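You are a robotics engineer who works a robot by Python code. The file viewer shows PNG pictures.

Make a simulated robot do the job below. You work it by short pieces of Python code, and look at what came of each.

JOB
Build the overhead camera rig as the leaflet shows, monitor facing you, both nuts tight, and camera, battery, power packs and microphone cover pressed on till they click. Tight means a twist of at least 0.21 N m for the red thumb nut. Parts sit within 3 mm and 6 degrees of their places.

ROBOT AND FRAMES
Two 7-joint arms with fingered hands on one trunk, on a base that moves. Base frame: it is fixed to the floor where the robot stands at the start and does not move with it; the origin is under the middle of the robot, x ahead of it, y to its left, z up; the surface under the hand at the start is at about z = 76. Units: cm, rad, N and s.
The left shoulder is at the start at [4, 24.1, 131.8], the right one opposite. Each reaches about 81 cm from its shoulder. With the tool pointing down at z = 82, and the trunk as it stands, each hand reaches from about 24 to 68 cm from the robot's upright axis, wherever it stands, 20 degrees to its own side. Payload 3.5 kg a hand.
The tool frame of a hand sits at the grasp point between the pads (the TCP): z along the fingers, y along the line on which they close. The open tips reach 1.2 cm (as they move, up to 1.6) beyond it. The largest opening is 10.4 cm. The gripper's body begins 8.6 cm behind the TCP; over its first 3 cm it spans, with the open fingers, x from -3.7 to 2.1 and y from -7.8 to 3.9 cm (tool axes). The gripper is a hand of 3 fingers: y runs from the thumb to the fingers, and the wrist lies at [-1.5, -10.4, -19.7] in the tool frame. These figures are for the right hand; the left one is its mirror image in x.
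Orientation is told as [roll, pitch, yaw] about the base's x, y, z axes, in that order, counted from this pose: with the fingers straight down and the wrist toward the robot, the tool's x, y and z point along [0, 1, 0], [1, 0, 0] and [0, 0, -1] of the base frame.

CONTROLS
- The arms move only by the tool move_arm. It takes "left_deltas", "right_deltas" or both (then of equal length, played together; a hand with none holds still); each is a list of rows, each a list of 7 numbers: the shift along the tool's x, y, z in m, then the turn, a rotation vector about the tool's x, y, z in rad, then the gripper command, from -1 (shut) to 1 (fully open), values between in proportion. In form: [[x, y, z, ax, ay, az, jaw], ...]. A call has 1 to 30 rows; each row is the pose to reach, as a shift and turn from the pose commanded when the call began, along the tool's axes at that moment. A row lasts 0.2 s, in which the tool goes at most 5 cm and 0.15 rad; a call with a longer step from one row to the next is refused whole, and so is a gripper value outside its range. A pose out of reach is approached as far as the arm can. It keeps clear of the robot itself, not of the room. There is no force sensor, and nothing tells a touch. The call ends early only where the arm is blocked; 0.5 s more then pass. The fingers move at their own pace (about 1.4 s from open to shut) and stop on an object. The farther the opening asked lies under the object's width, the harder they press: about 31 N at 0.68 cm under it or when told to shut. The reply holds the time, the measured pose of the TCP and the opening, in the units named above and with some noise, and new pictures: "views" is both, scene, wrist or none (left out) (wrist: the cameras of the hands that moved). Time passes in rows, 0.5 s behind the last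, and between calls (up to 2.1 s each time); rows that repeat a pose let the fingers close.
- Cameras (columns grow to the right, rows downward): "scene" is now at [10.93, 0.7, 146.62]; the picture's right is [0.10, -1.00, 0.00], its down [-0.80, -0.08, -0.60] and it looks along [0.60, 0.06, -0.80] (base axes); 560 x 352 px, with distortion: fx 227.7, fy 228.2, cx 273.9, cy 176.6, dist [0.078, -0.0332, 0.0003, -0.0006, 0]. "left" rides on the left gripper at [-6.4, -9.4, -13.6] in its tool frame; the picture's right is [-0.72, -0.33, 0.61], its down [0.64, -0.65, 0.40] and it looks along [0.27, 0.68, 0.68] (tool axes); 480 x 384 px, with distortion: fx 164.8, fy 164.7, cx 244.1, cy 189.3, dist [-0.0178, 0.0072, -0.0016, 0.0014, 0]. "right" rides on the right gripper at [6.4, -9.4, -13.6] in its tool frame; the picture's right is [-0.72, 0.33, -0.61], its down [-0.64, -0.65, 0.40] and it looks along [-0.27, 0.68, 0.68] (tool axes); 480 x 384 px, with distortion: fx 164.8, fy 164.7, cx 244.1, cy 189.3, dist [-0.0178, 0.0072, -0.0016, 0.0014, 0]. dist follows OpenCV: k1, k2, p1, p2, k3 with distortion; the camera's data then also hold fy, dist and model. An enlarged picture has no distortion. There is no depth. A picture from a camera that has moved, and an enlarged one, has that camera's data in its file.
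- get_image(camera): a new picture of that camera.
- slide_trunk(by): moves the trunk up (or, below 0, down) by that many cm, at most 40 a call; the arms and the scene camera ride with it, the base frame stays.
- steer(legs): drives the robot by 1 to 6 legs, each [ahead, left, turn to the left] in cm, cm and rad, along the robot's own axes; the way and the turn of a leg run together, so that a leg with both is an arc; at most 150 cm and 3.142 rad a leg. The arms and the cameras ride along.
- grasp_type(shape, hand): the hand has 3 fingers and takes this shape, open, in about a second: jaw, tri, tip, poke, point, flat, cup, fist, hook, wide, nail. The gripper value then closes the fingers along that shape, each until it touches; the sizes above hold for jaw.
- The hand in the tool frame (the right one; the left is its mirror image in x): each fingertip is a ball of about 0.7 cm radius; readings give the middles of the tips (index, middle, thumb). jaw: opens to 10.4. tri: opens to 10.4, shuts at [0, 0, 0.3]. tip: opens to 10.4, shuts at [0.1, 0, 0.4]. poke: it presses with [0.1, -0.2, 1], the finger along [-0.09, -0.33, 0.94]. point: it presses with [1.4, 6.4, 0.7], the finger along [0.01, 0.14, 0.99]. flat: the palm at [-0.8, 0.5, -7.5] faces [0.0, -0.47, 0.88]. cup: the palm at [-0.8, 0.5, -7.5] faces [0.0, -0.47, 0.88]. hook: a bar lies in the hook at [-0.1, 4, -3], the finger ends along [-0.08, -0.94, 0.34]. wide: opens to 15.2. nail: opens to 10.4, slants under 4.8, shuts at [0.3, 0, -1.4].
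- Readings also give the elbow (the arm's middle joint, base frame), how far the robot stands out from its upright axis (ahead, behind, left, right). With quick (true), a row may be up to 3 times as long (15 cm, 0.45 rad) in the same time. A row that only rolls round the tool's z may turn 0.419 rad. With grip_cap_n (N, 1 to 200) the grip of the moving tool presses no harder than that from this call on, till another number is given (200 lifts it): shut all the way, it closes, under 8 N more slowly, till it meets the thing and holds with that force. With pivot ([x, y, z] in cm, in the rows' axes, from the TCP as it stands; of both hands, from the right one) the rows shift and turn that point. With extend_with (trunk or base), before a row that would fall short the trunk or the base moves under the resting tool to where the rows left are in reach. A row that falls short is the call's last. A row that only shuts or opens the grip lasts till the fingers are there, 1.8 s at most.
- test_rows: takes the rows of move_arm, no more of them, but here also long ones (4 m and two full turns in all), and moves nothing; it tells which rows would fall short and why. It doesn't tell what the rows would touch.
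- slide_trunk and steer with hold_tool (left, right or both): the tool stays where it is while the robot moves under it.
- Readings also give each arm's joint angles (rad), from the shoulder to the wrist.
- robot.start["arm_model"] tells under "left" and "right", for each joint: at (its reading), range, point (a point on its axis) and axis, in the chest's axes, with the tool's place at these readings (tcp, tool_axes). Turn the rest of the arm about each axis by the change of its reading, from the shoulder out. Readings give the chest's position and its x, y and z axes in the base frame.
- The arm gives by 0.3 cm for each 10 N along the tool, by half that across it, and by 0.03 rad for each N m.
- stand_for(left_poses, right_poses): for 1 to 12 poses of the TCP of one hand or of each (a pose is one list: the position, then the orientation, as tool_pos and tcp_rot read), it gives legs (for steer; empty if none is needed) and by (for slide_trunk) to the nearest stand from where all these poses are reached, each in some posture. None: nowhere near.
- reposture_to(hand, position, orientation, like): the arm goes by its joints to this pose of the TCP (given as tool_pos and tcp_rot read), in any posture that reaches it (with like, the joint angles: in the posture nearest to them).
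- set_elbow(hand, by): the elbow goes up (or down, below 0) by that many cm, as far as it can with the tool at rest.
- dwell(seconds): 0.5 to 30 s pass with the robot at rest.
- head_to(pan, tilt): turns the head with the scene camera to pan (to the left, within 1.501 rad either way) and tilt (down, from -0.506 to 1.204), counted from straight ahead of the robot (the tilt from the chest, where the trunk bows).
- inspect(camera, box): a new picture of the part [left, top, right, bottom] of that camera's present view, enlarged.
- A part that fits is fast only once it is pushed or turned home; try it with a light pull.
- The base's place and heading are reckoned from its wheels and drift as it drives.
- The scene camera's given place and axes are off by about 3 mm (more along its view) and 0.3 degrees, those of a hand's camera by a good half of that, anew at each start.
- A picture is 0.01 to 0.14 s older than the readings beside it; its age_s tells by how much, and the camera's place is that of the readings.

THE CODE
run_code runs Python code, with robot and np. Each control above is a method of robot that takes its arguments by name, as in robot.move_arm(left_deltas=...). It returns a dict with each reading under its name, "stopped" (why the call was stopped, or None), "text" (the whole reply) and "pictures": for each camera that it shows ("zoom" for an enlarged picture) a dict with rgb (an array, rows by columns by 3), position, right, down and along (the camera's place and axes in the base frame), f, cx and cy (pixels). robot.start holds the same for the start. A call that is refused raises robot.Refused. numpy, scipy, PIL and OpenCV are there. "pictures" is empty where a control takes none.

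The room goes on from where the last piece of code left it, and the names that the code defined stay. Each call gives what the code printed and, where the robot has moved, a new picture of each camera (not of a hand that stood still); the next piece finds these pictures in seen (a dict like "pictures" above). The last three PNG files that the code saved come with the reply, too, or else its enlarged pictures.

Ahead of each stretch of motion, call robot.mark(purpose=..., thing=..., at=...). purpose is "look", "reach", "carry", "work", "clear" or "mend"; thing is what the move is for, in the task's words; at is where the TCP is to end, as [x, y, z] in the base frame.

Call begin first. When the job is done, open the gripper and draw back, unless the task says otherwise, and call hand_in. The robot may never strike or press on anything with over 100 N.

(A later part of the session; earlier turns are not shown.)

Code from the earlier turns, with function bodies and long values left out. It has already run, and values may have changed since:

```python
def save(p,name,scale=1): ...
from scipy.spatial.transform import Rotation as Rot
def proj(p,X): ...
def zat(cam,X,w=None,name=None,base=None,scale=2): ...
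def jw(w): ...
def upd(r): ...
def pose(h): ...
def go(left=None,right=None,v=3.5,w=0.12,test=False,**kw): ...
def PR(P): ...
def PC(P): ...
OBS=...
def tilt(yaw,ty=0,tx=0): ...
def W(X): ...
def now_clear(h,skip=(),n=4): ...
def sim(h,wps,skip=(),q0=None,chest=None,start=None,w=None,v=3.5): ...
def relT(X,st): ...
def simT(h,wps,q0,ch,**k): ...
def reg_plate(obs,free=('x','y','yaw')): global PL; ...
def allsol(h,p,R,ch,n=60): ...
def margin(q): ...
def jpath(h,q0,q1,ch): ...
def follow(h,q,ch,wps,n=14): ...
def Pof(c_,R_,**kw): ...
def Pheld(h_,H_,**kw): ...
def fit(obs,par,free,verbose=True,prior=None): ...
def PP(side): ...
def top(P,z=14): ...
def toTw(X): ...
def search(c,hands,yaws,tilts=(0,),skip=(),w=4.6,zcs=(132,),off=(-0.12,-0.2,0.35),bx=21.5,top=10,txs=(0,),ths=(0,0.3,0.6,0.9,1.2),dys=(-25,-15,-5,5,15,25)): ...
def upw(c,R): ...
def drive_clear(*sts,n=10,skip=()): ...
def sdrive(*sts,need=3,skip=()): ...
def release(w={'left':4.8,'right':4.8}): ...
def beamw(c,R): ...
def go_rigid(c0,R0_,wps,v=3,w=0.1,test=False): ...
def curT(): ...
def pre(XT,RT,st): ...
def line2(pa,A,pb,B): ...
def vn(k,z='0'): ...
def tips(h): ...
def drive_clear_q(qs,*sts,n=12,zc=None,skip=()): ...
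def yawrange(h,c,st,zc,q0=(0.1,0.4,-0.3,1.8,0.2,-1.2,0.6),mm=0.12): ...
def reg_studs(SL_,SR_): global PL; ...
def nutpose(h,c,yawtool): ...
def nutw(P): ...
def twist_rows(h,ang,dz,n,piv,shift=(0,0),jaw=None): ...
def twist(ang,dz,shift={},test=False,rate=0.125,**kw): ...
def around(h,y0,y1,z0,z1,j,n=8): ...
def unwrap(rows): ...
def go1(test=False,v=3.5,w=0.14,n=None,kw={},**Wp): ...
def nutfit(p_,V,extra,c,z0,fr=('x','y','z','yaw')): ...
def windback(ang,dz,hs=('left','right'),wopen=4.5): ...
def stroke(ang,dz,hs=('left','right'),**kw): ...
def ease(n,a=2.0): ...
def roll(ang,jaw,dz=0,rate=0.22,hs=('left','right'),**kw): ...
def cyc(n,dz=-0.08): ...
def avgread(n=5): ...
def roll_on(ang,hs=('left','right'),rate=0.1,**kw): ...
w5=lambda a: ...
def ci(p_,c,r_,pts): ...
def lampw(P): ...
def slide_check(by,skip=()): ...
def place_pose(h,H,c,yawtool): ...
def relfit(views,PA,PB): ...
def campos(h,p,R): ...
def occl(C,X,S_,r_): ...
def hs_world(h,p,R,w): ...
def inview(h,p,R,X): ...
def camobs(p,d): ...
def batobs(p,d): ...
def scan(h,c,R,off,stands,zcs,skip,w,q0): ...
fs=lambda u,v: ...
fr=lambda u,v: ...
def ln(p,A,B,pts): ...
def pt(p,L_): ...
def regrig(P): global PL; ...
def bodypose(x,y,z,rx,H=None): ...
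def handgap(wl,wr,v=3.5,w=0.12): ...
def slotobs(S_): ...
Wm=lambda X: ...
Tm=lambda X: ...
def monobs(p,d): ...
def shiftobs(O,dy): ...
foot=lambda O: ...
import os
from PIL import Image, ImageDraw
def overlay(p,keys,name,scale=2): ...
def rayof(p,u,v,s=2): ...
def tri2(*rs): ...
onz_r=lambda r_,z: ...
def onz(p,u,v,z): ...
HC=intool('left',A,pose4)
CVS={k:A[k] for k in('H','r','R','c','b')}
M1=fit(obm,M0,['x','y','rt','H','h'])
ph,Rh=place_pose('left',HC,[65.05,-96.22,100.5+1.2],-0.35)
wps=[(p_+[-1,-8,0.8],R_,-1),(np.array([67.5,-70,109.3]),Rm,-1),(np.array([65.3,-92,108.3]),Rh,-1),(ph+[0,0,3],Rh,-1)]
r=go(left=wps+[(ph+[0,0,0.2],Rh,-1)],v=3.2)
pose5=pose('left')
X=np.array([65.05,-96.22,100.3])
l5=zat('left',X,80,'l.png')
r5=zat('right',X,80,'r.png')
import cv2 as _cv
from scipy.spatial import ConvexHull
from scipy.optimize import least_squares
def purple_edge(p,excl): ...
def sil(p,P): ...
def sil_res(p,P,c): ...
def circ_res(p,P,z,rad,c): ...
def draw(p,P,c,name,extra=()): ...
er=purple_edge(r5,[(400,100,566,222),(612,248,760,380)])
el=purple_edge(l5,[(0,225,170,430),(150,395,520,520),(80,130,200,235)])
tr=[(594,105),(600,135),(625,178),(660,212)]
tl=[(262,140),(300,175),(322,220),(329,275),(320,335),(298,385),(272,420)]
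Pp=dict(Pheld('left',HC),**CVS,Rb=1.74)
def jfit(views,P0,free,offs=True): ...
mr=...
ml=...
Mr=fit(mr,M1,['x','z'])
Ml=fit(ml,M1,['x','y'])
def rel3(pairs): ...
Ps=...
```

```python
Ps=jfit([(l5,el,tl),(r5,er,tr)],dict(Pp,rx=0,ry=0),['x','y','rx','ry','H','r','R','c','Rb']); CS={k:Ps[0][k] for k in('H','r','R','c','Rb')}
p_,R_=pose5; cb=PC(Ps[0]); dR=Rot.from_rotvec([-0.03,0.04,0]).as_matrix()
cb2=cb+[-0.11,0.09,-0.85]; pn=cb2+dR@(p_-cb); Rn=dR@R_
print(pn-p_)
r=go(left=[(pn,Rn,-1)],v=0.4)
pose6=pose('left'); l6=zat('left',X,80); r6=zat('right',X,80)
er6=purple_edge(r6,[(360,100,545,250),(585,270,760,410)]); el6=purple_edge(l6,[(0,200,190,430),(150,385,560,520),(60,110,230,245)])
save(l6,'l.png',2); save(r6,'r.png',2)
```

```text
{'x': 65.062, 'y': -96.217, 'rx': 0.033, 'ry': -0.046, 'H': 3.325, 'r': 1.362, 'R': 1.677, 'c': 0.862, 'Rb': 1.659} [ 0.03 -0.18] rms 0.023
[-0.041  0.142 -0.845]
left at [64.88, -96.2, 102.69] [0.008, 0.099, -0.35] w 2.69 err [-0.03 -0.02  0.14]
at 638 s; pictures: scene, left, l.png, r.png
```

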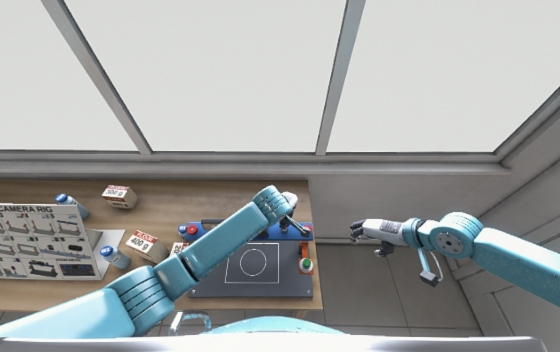

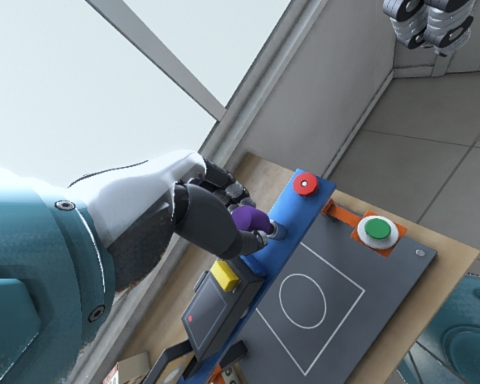

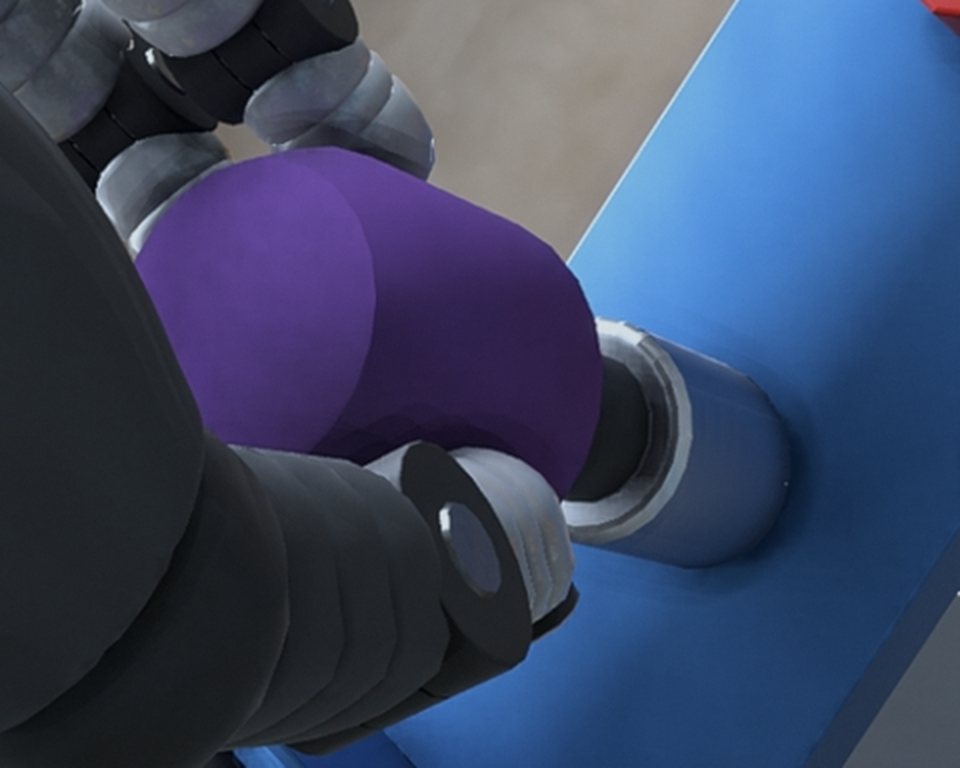

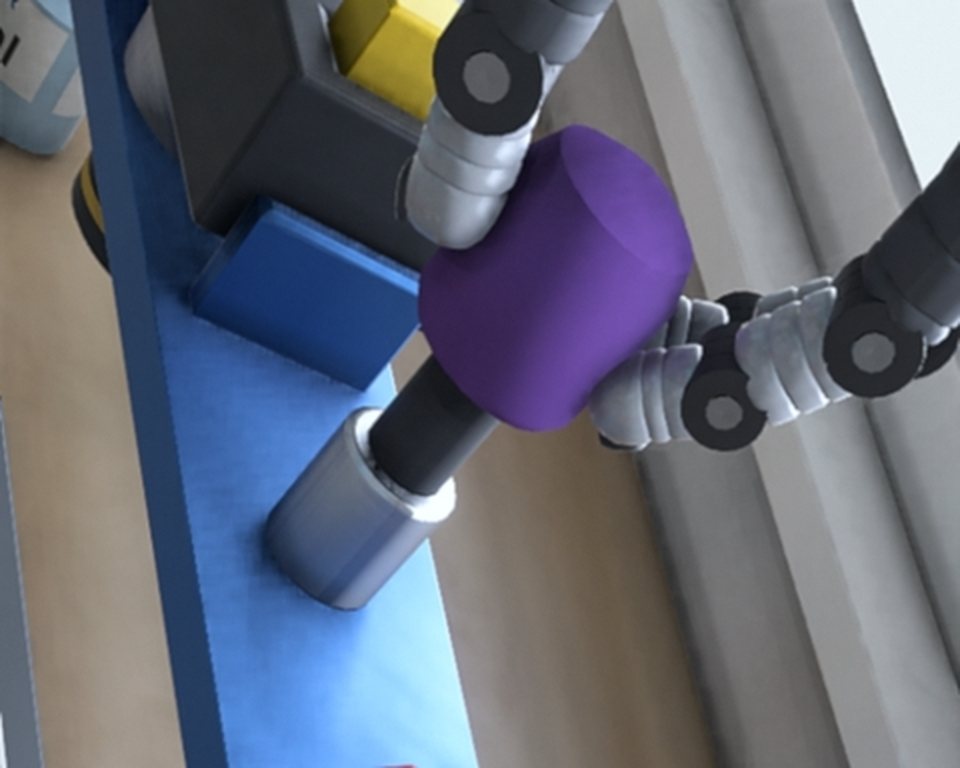

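```python
er6=purple_edge(r6,[(360,100,533,258),(580,293,760,412)]); el6=purple_edge(l6,[(0,200,215,470),(190,410,568,540),(100,140,250,275)])
tr6=[(562,145),(570,182),(595,222),(630,253)]; tl6=[(310,165),(347,200),(369,245),(376,298),(367,358),(345,408),(318,444)]
mr6=ci(r6,'[0,0,h]','r',[(370,438),(376,465),(398,486),(426,496)])+ci(r6,'[0,0,0.05]','R',[(266,533),(273,561),(298,589),(336,608),(361,606)])
ml6=ci(l6,'[0,0,h]','r',[(631,372),(646,405),(649,440),(635,478),(600,501)])+ci(l6,'[0,0,0.05]','R',[(750,378),(780,417),(791,457),(784,507),(755,549),(712,567)])+ci(l6,'[0,0,h-0.13]','R',[(645,335),(678,370),(692,420),(686,470),(660,516),(607,543)])
Mr6=fit(mr6,M1,['x','z']); Ml6=fit(ml6,M1,['x','y'])
P6=jfit([(l6,el6,tl6),(r6,er6,tr6)],dict(Pp,rx=0,ry=0,z=100.95,**CS),['x','y','rx','ry'])
off=rel3([(l6,top(Ml6,Ml6['H']),PC(P6[0])),(r6,top(Mr6,Mr6['H']),PC(P6[1]))])
draw(l6,P6[0],el6,'l.png',tl6); draw(r6,P6[1],er6,'r.png',tr6)
```

```text
x=64.898(0.022) z=95.617(0.016) | rms 0.025 max 0.07@0
x=65.010(0.01) y=-96.147(0.011) | rms 0.014 max 0.04@10
{'x': 65.039, 'y': -96.104, 'rx': 0.009, 'ry': -0.013} [-0.04 -0.  ] rms 0.031
offset [0.04 0.05 0.4 ] [0.0, 0.0]
at 638 s; pictures: l.png, r.png
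```

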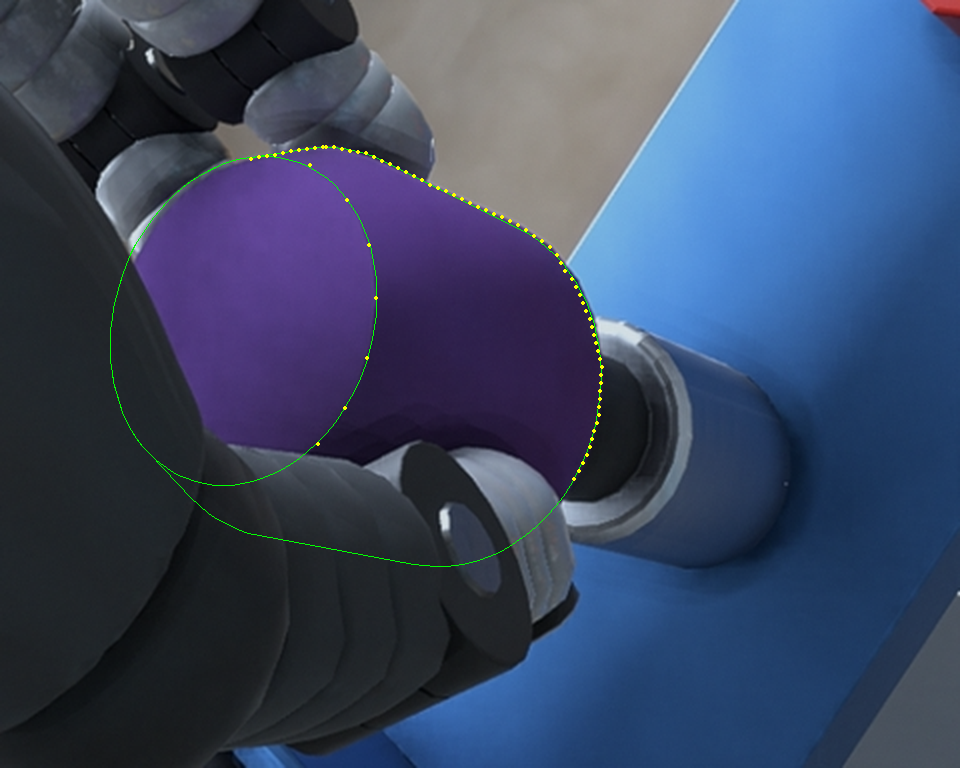

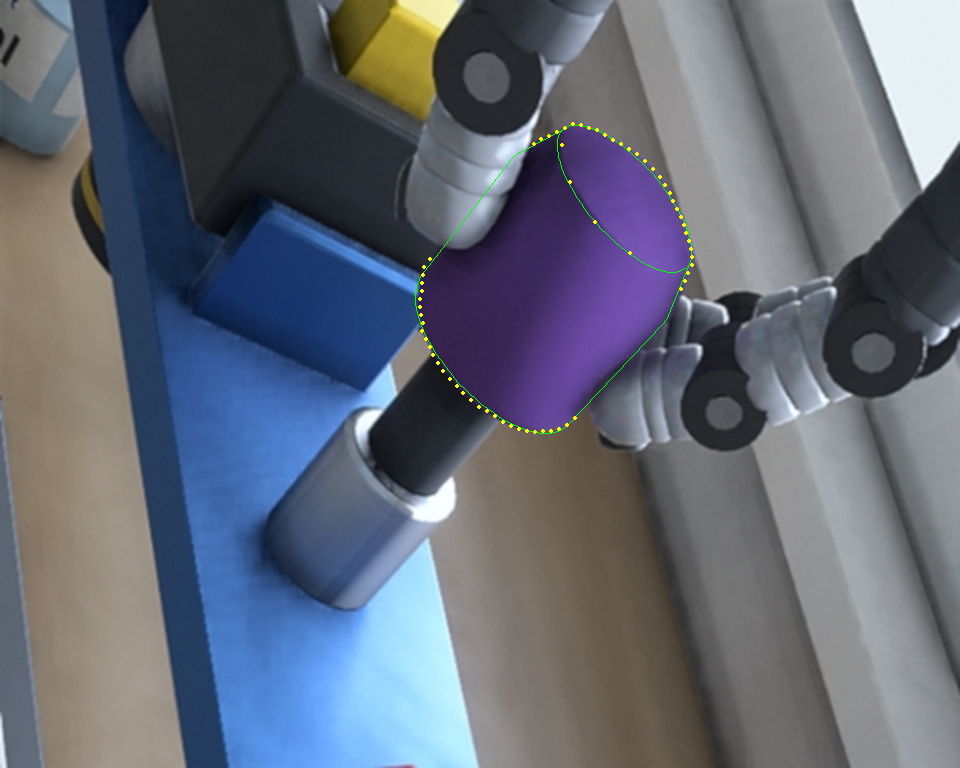

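```python
p6,R6=pose6; XY=p6[:2]+[-0.03,-0.04]
r=go(left=[(np.r_[XY,p6[2]-1.9],R6,-1)],v=0.3)
print(r['left_fingertips'])
l7=zat('left',X-[0,0,1],80,'l.png'); r7=zat('right',X-[0,0,1],80,'r.png')
```

```text
left at [64.83, -96.12, 100.65] [0.01, 0.099, -0.35] w 2.69 err [-0.02  0.12 -0.14]
[[-0.77, 1.98, 0.32], [1.2, 2.0, 0.34], [-0.01, -2.05, 0.32]]
at 640 s; pictures: scene, left, l.png, r.png
```

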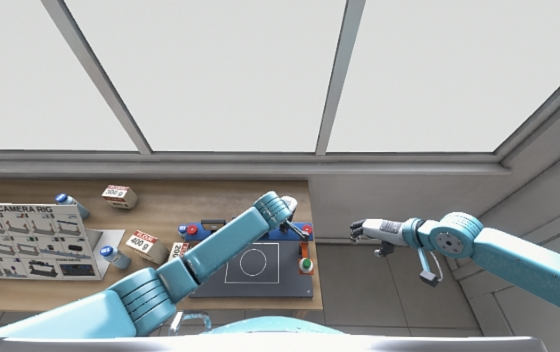

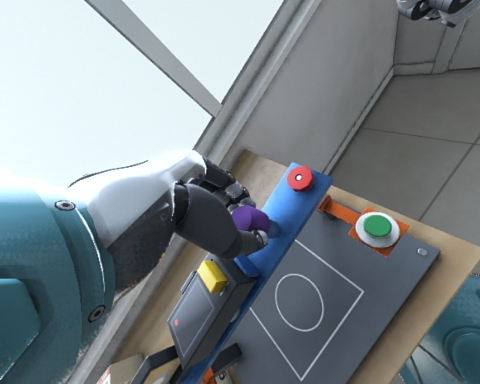

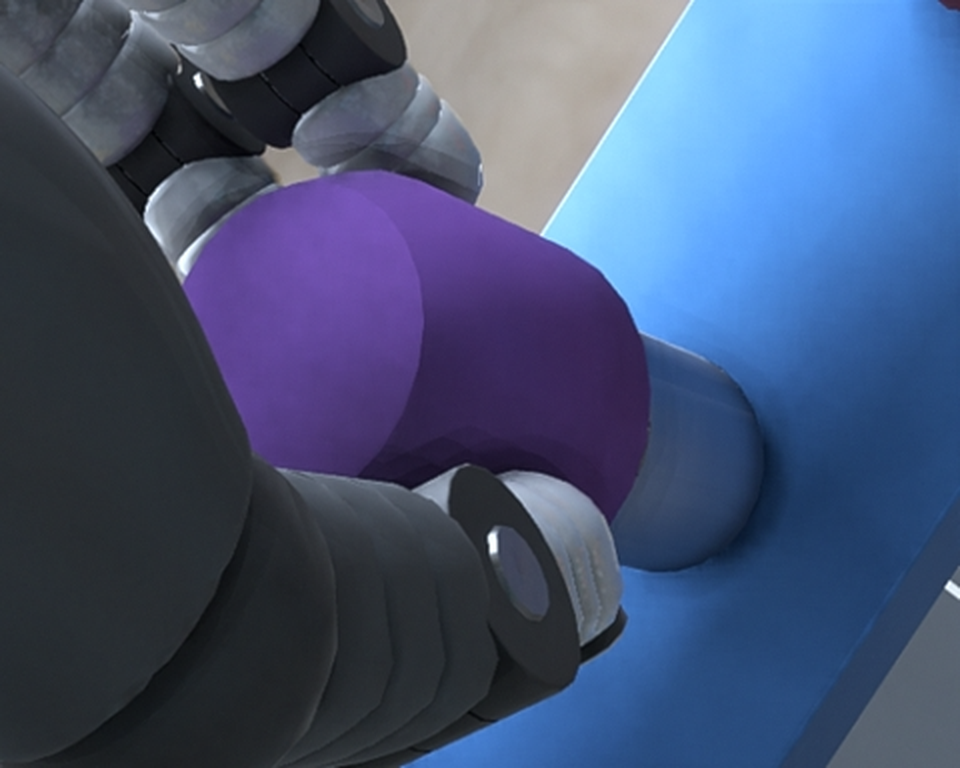

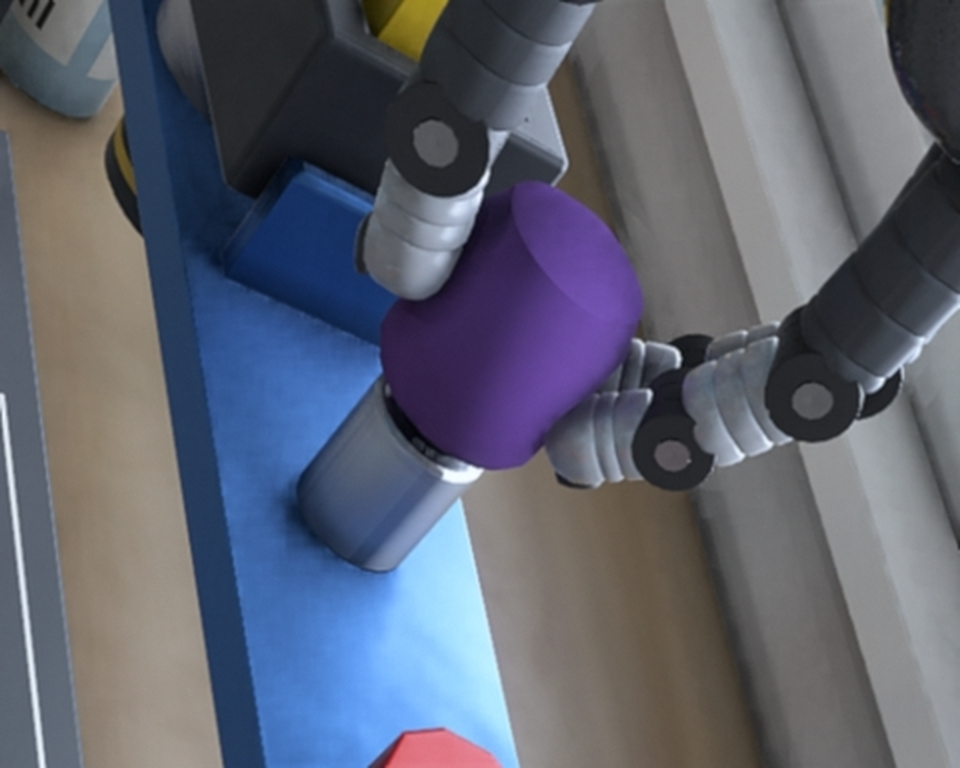

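```python
robot.mark(purpose='work',thing='microphone cover',at=[64.85,-96.2,100.0])
r=go(left=[(np.r_[XY+[0,-0.03],99.2],R6,-1)],v=0.3,grip_cap_n=19)
print(r['left_fingertips'])
l8=zat('left',X-[0,0,1],80,'l.png'); r8=zat('right',X-[0,0,1],80,'r.png')
```

```text
left at [65.02, -96.36, 99.93] [-0.002, 0.097, -0.351] w 2.78 err [ 0.17 -0.09  0.73]
[[-0.63, 1.8, 0.28], [1.12, 1.9, 0.3], [-0.16, -2.13, 0.32]]
at 641 s; pictures: scene, left, l.png, r.png
```

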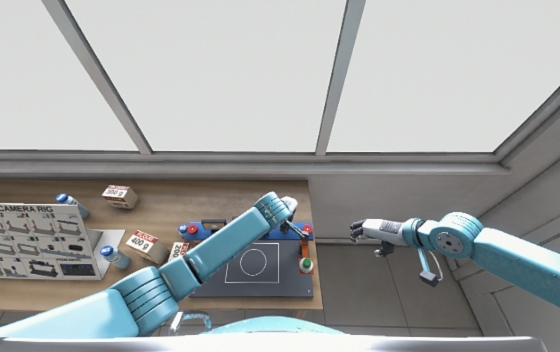

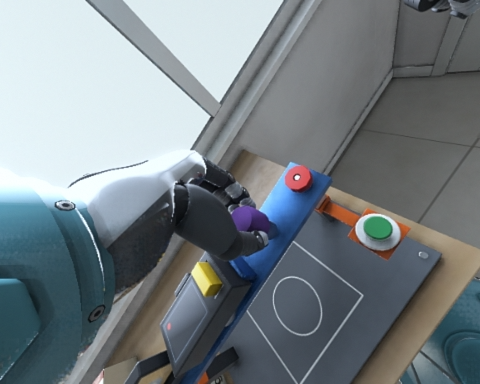

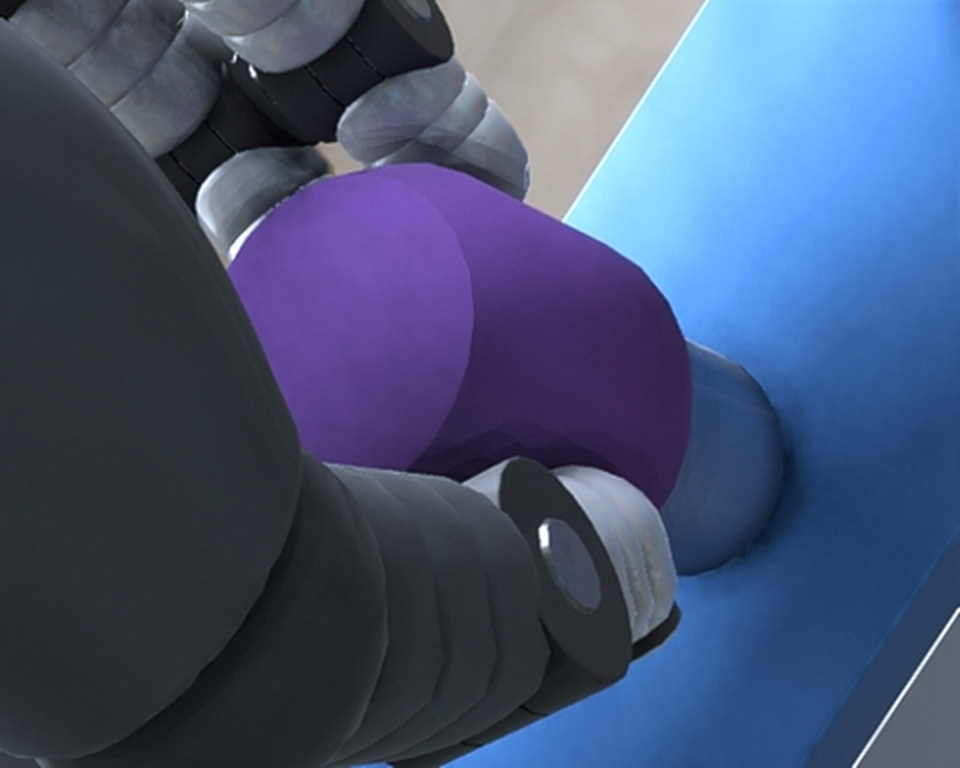

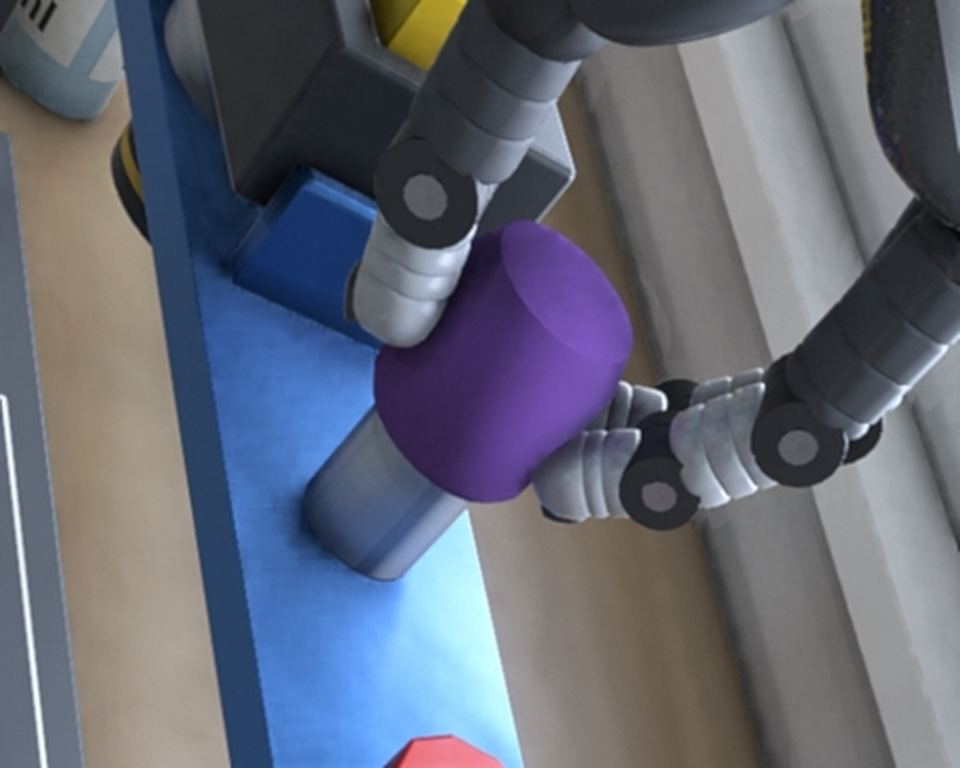

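```python
pose8=pose('left')
er8=purple_edge(r8,[(330,200,478,355),(527,375,760,490)]); el8=purple_edge(l8,[(0,200,305,480),(290,425,662,560),(190,140,350,290)])
tr8=[(503,245),(511,280),(536,320),(570,351)]; tl8=[(405,180),(443,215),(466,260),(474,315),(464,375),(442,425),(412,467)]
mr8=ci(r8,'[0,0,0.05]','R',[(305,505),(312,533),(337,561),(374,578),(400,576)])
ml8=ci(l8,'[0,0,0.05]','R',[(743,368),(770,405),(783,452),(775,505),(745,548),(705,572)])
Mr8=fit(mr8,M1,['x','z']); Ml8=fit(ml8,M1,['x','y'])
P8=jfit([(l8,el8,tl8),(r8,er8,tr8)],dict(Pp,rx=0,ry=0,z=98.3,**CS),['x','y','rx','ry'])
off=rel3([(l8,PC(Ml8),PC(P8[0])),(r8,PC(Mr8),PC(P8[1]))]); print('shoulder',M1['h'])
draw(r8,P8[1],er8,'r.png',tr8)
```

```text
x=65.010(0.029) z=95.578(0.023) | rms 0.023 max 0.05@0
x=64.943(0.016) y=-96.190(0.019) | rms 0.010 max 0.02@3
{'x': 65.091, 'y': -96.164, 'rx': 0.035, 'ry': -0.021} [ 0.17 -0.08] rms 0.024
offset [ 0.06 -0.03  2.97] [0.03, 0.03]
shoulder 2.7048403820314233
at 641 s; pictures: r.png
```

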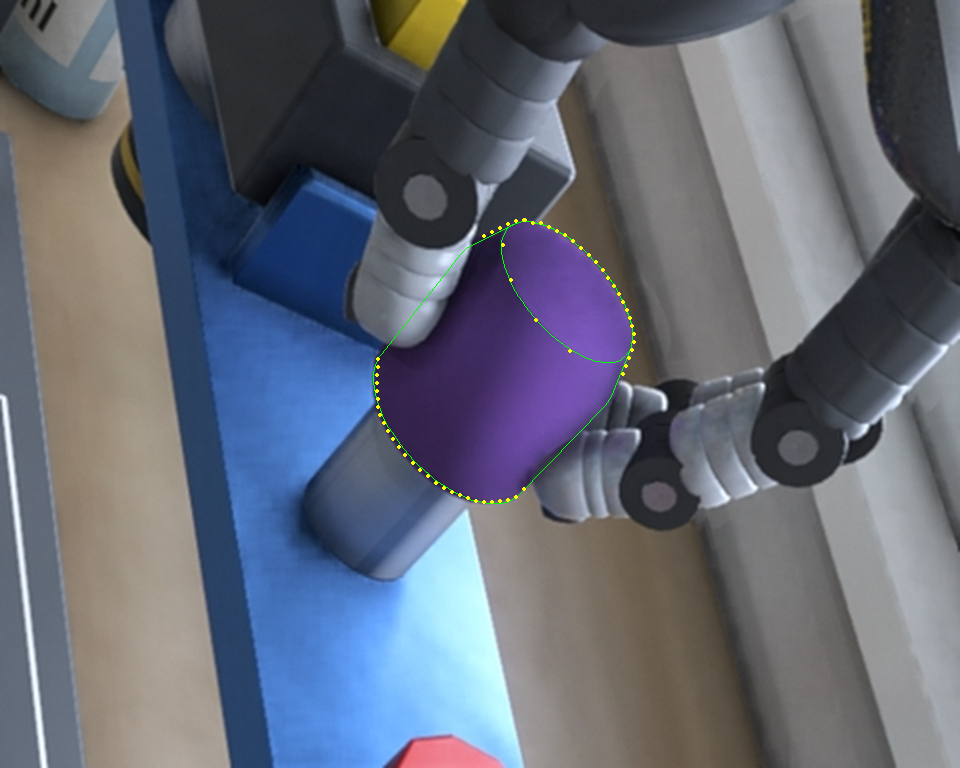

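```python
def nudge(h,d,n=4,j=-1,**kw):
    R=pose(h)[1]; rows=[[*map(float,R.T@(np.array(d,float)*(i+1)/n)/100),0,0,0,float(j)] for i in range(n)]
    r=upd(robot.move_arm(**{h+'_deltas':rows},**kw)); print(r[h+'_tool_pos'],r[h+'_tcp_rot'],r[h+'_width'],r['stopped']); return r
robot.mark(purpose='work',thing='microphone cover',at=[64.85,-96.2,100.5])
r=nudge('left',[0,0,1.4],5)
l9=zat('left',X-[0,0,1],80,'l.png'); r9=zat('right',X-[0,0,1],80,'r.png')
```

```text
[64.89, -96.41, 100.59] [-0.002, 0.105, -0.351] 2.76 None
at 643 s; pictures: scene, left, l.png, r.png
```

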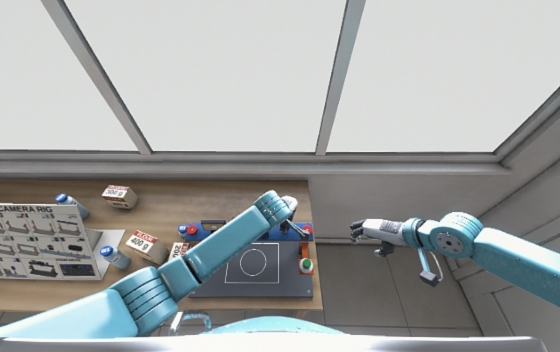

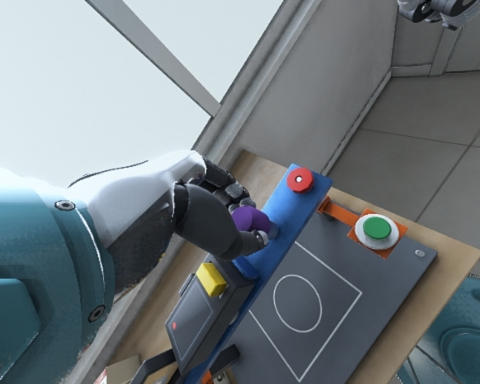

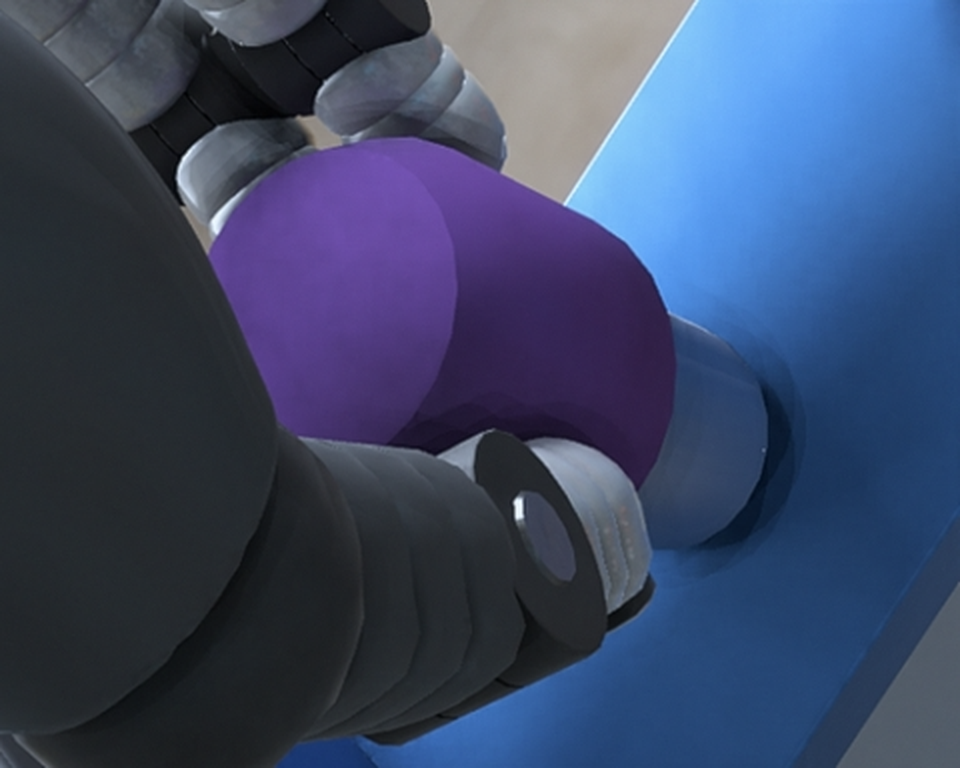

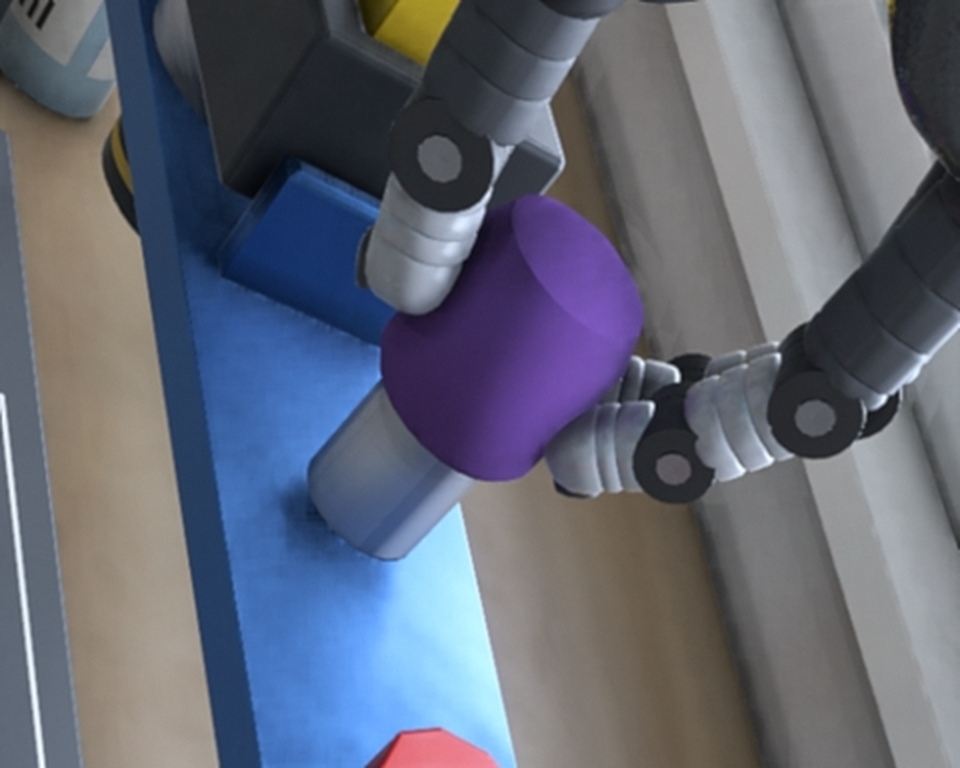

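```python
robot.mark(purpose='work',thing='microphone cover',at=[64.85,-96.2,100.0])
R=pose('left')[1]
rows=[[*map(float,R.T@np.array([0,0.04,dz])/100),0,0,0,-1.0] for dz in(-0.3,-0.6,-0.9,-1.2,-1.5,-1.5,-1.1,-0.8)]
r=upd(robot.move_arm(left_deltas=rows)); print(r['left_tool_pos'],r['left_tcp_rot'],r['left_width'],r['stopped'])
l10=zat('left',X-[0,0,1],80,'l.png'); r10=zat('right',X-[0,0,1],80,'r.png')
```

```text
[64.96, -96.28, 100.12] [-0.001, 0.099, -0.352] 2.74 None
at 644 s; pictures: scene, left, l.png, r.png
```

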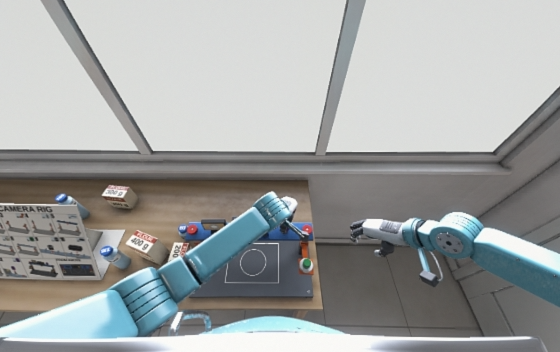

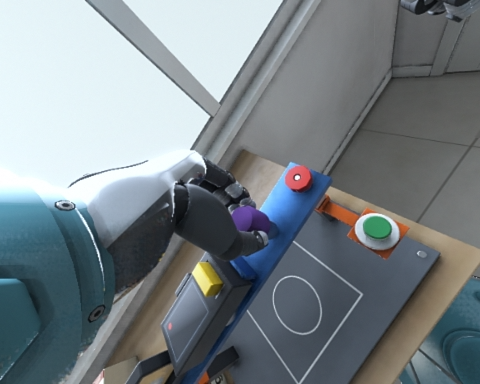

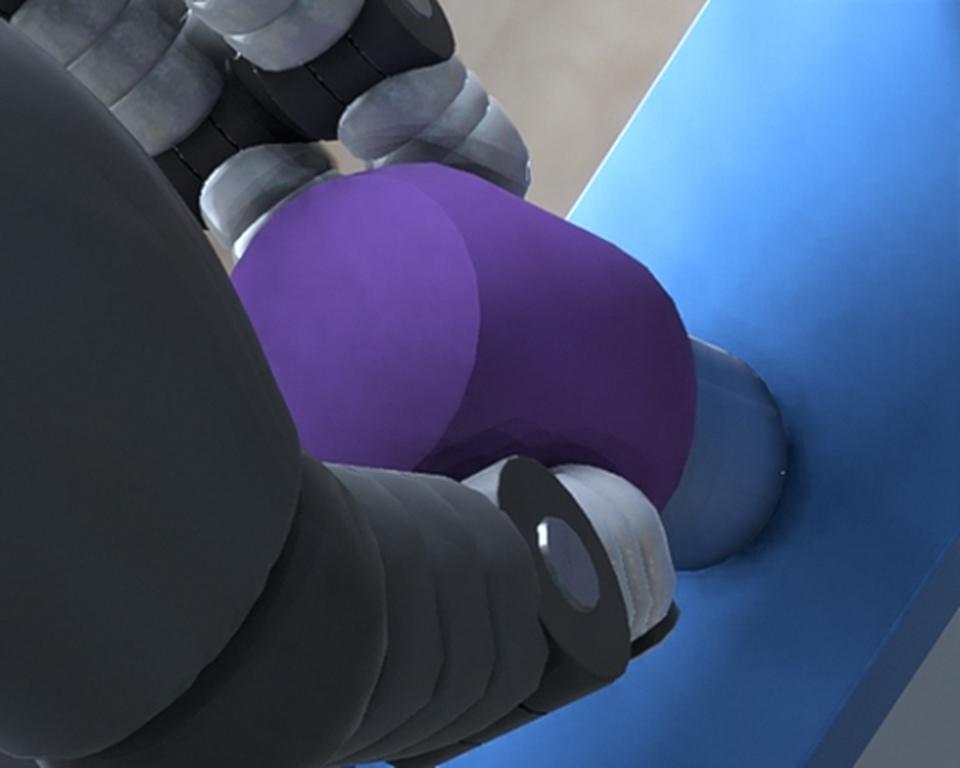

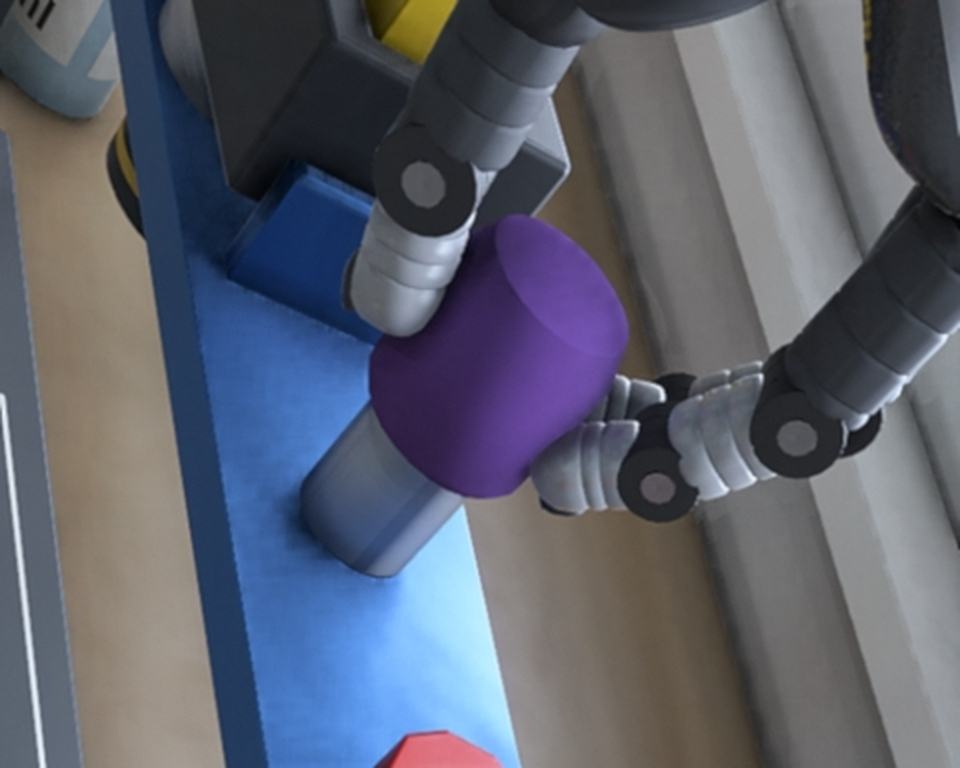

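```python
robot.mark(purpose='clear',thing='microphone cover',at=[52,-68,113])
release({'left':4.9})
p_,R_=pose('left'); j=jw(4.9)
wps=[(p_+[0,0,5],R_,j),(p_+[-1.5,3,9.5],R_,j),(np.array([58,-80,112.5]),tilt(-0.5),j),(np.array([54,-64,113]),tilt(-0.7),j)]
OBS['mic']=('cyl',61.85,-98.6,1.7,101.7)
sim('left',wps,skip=('cover',)); t=go(left=wps,test=True)
r11=zat('right',X-[0,0,1],80,'r.png')
```

```text
{'left': (4.85, [64.85, -96.16, 99.84])}
sim left end q [-0.18  1.3  -0.38  2.22  0.95 -0.67  0.07] [(0.5, 'mic', 'hand', [62.0, -99.0, 101.0]), (1.5, 'walls', 'hand', [62.0, -99.0, 101.0]), (3.7, 'beam', 'hand', [62.0, -99.0, 101.0]), (4.0, 'camera', 'hand', [62.0, -99.0, 101.0])]
15 rows: every row is in reach
left fingertips at the last pose, as now bent (base frame): [[56.1, -66.6, 112.6], [57.2, -65.4, 112.7], [51.6, -62.0, 112.7]]
at 646 s; pictures: scene, left, r.png
```

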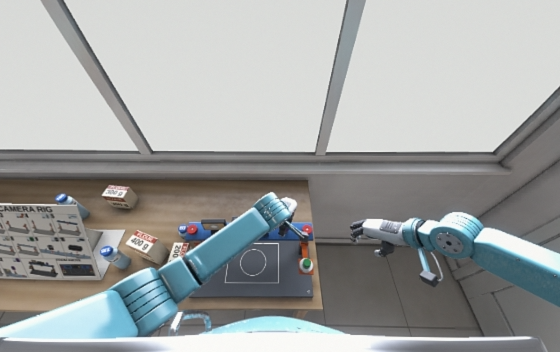

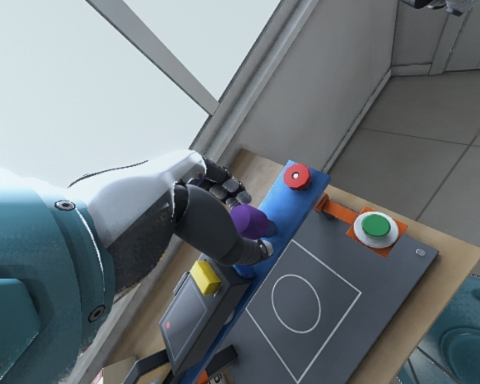

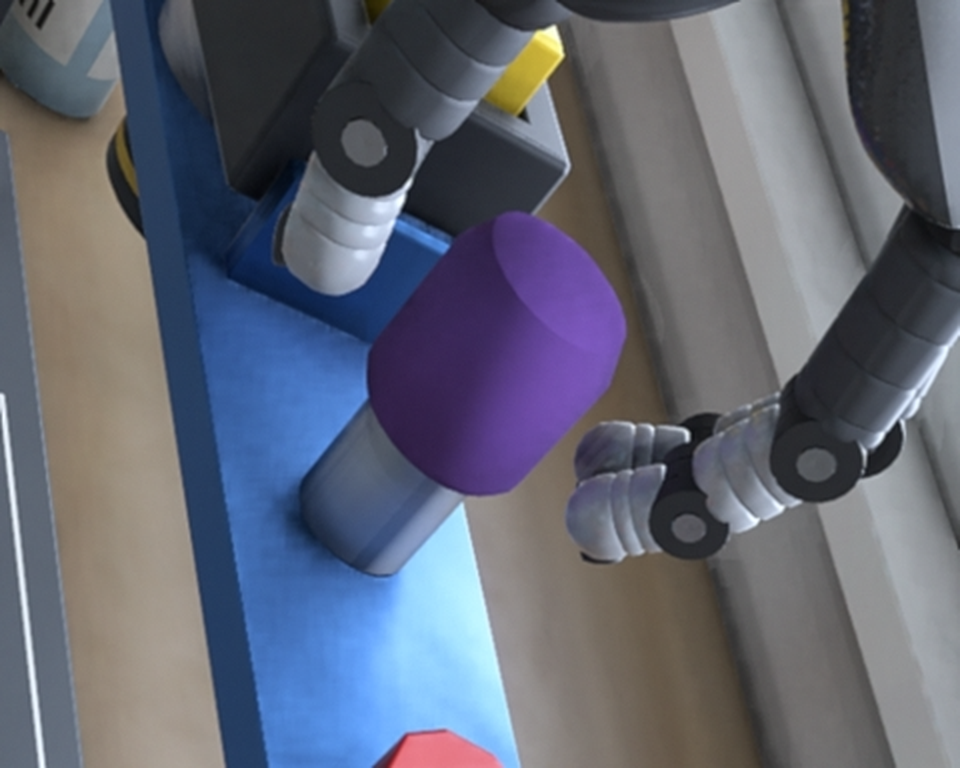

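```python
go(left=wps[:1],v=2.0); r=go(left=wps[1:])
now_clear('left'); now_clear('right')
fs=zat('scene',np.array([60,-85,90]),170,'s.png')
fl_=zat('left',np.array([63,-84,95]),230,'l.png')
fr=zat('right',np.array([63,-90,94]),200,'r.png')
```

```text
left at [64.76, -96.23, 104.92] [-0.002, 0.102, -0.351] w 4.87 err [-0.09 -0.07  0.08]
left at [54.3, -64.06, 112.97] [0.004, -0.006, -0.7] w 4.87 err [ 0.3  -0.06 -0.03]
left clear [(12.7, 'monitor', 'hand'), (16.0, 'postL', 'hand'), (16.7, 'walls', 'hand'), (17.0, 'beam', 'hand')] q [-0.12, 1.316, -0.447, 2.213, 0.942, -0.646, 0.091]
right clear [(12.8, 'postR', 'hand'), (12.9, 'beam', 'hand'), (15.9, 'packR', 'hand'), (16.8, 'lampR', 'hand')] q [0.209, 1.077, -0.859, 1.874, 1.086, -0.574, -0.333]
at 650 s; pictures: scene, left, s.png, l.png, r.png
```

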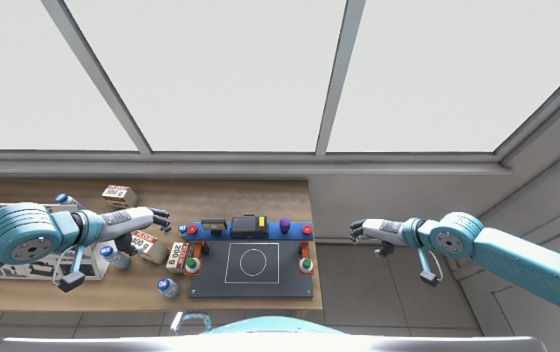

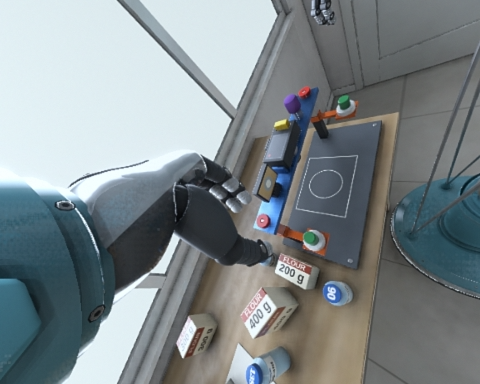

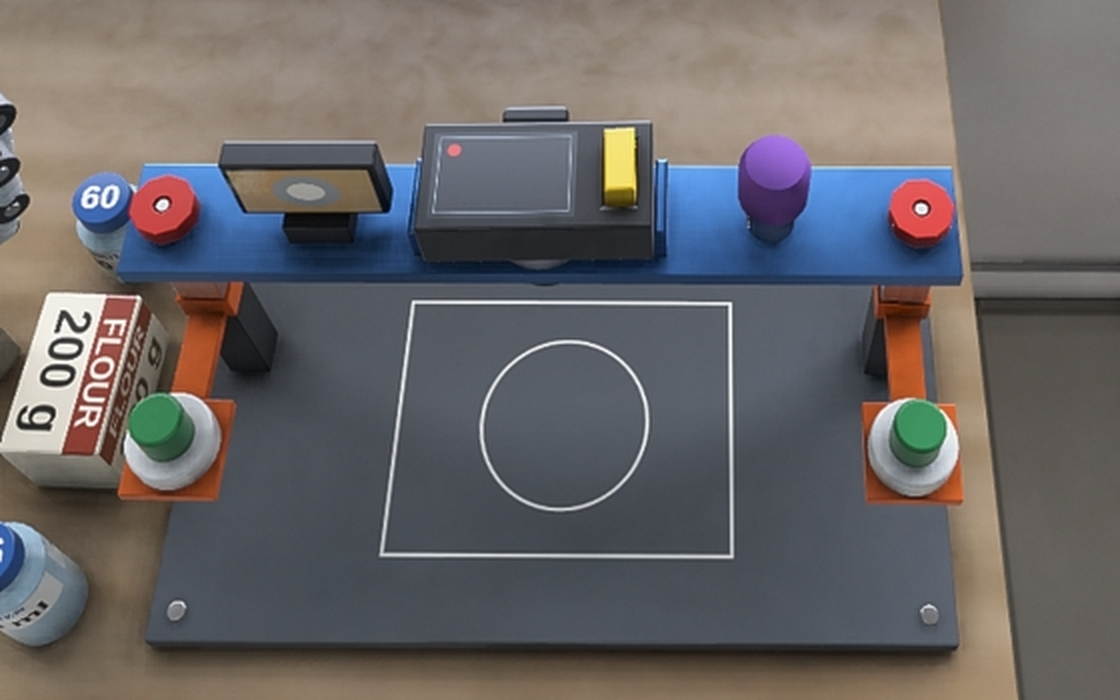

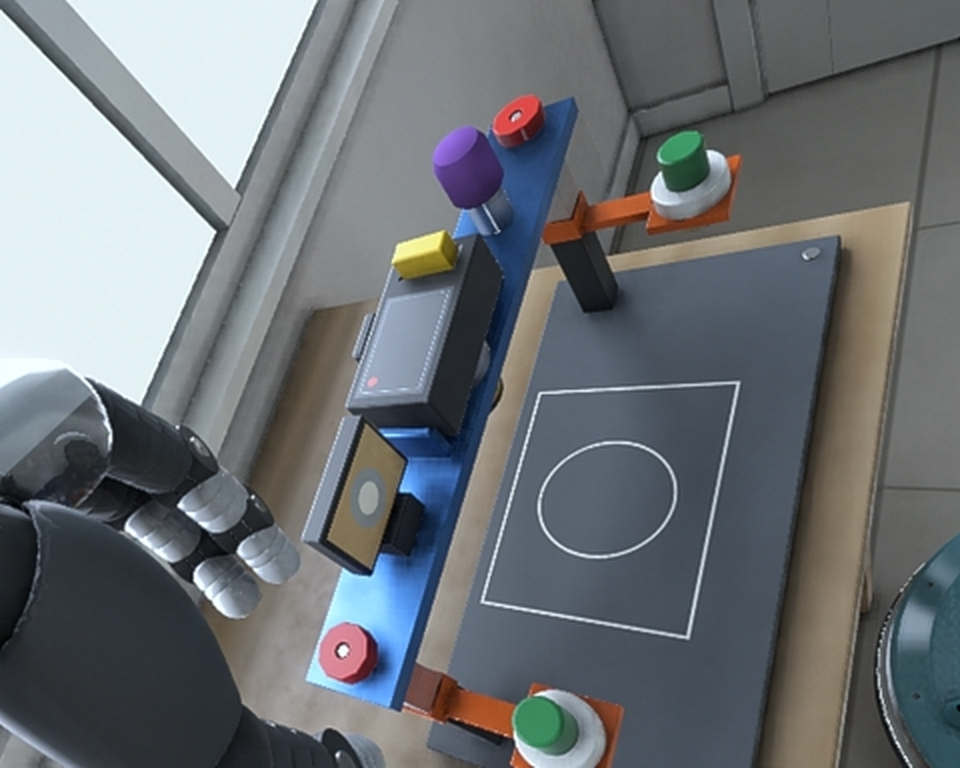

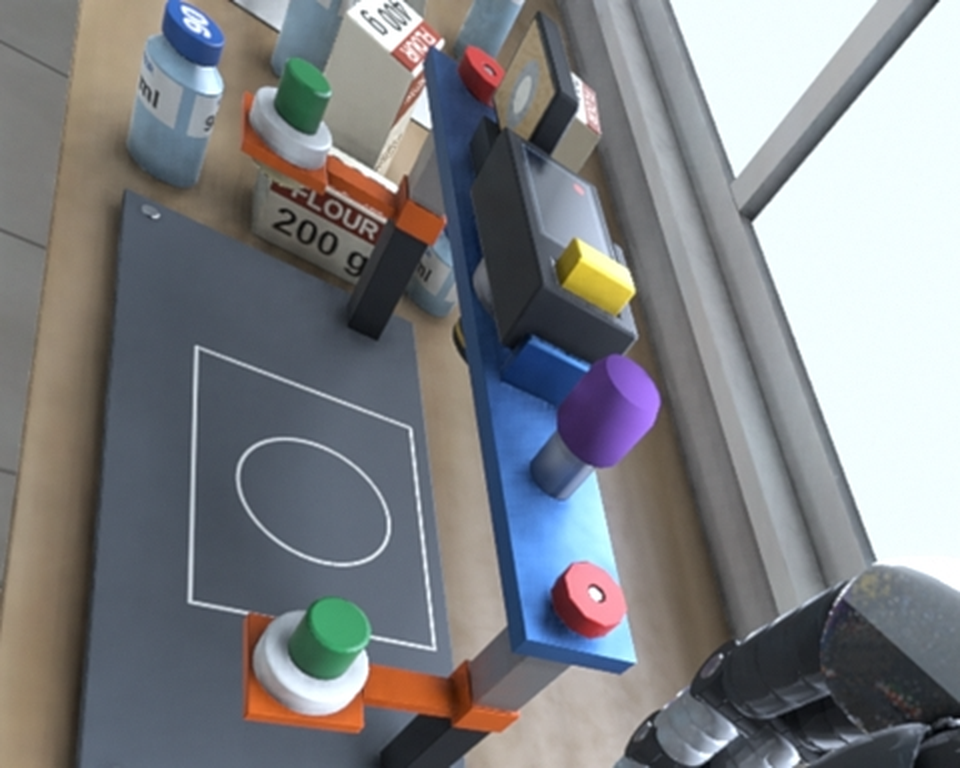

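```python
a=zat('right',W([60,-104,89]),90); b=zat('right',W([60,-70,91]),70); c=zat('left',W([60,-70,90]),110); d=zat('left',W([58,-104,90]),70)
im=Image.new('RGB',(1280,1024))
for k,p in enumerate((a,b,c,d)): im.paste(Image.fromarray(p['rgb']).resize((640,512),Image.LANCZOS),((k%2)*640,(k//2)*512))
im.save('j.png')
print(sorted(os.listdir('.'))[:200])
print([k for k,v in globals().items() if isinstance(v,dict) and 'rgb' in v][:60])
```

```text
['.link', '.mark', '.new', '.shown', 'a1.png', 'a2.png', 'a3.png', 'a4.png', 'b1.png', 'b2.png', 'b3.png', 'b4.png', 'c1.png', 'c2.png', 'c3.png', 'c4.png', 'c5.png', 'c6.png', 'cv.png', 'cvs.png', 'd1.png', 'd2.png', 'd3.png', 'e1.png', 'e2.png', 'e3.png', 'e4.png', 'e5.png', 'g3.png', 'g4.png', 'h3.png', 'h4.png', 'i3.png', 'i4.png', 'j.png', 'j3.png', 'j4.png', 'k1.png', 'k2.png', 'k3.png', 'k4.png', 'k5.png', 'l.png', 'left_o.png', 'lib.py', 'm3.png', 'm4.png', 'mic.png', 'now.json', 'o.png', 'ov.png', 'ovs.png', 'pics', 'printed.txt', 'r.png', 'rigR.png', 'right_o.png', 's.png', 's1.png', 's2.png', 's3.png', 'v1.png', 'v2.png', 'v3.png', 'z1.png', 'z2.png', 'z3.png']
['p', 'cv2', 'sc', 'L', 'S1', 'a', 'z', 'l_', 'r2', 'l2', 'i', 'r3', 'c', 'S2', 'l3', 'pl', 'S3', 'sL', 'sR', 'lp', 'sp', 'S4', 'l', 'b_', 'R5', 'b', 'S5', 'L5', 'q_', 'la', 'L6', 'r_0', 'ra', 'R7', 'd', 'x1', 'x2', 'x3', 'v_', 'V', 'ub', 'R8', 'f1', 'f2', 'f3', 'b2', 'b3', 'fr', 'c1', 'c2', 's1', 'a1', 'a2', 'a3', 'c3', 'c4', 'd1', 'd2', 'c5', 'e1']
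at 650 s; pictures: j.png
```

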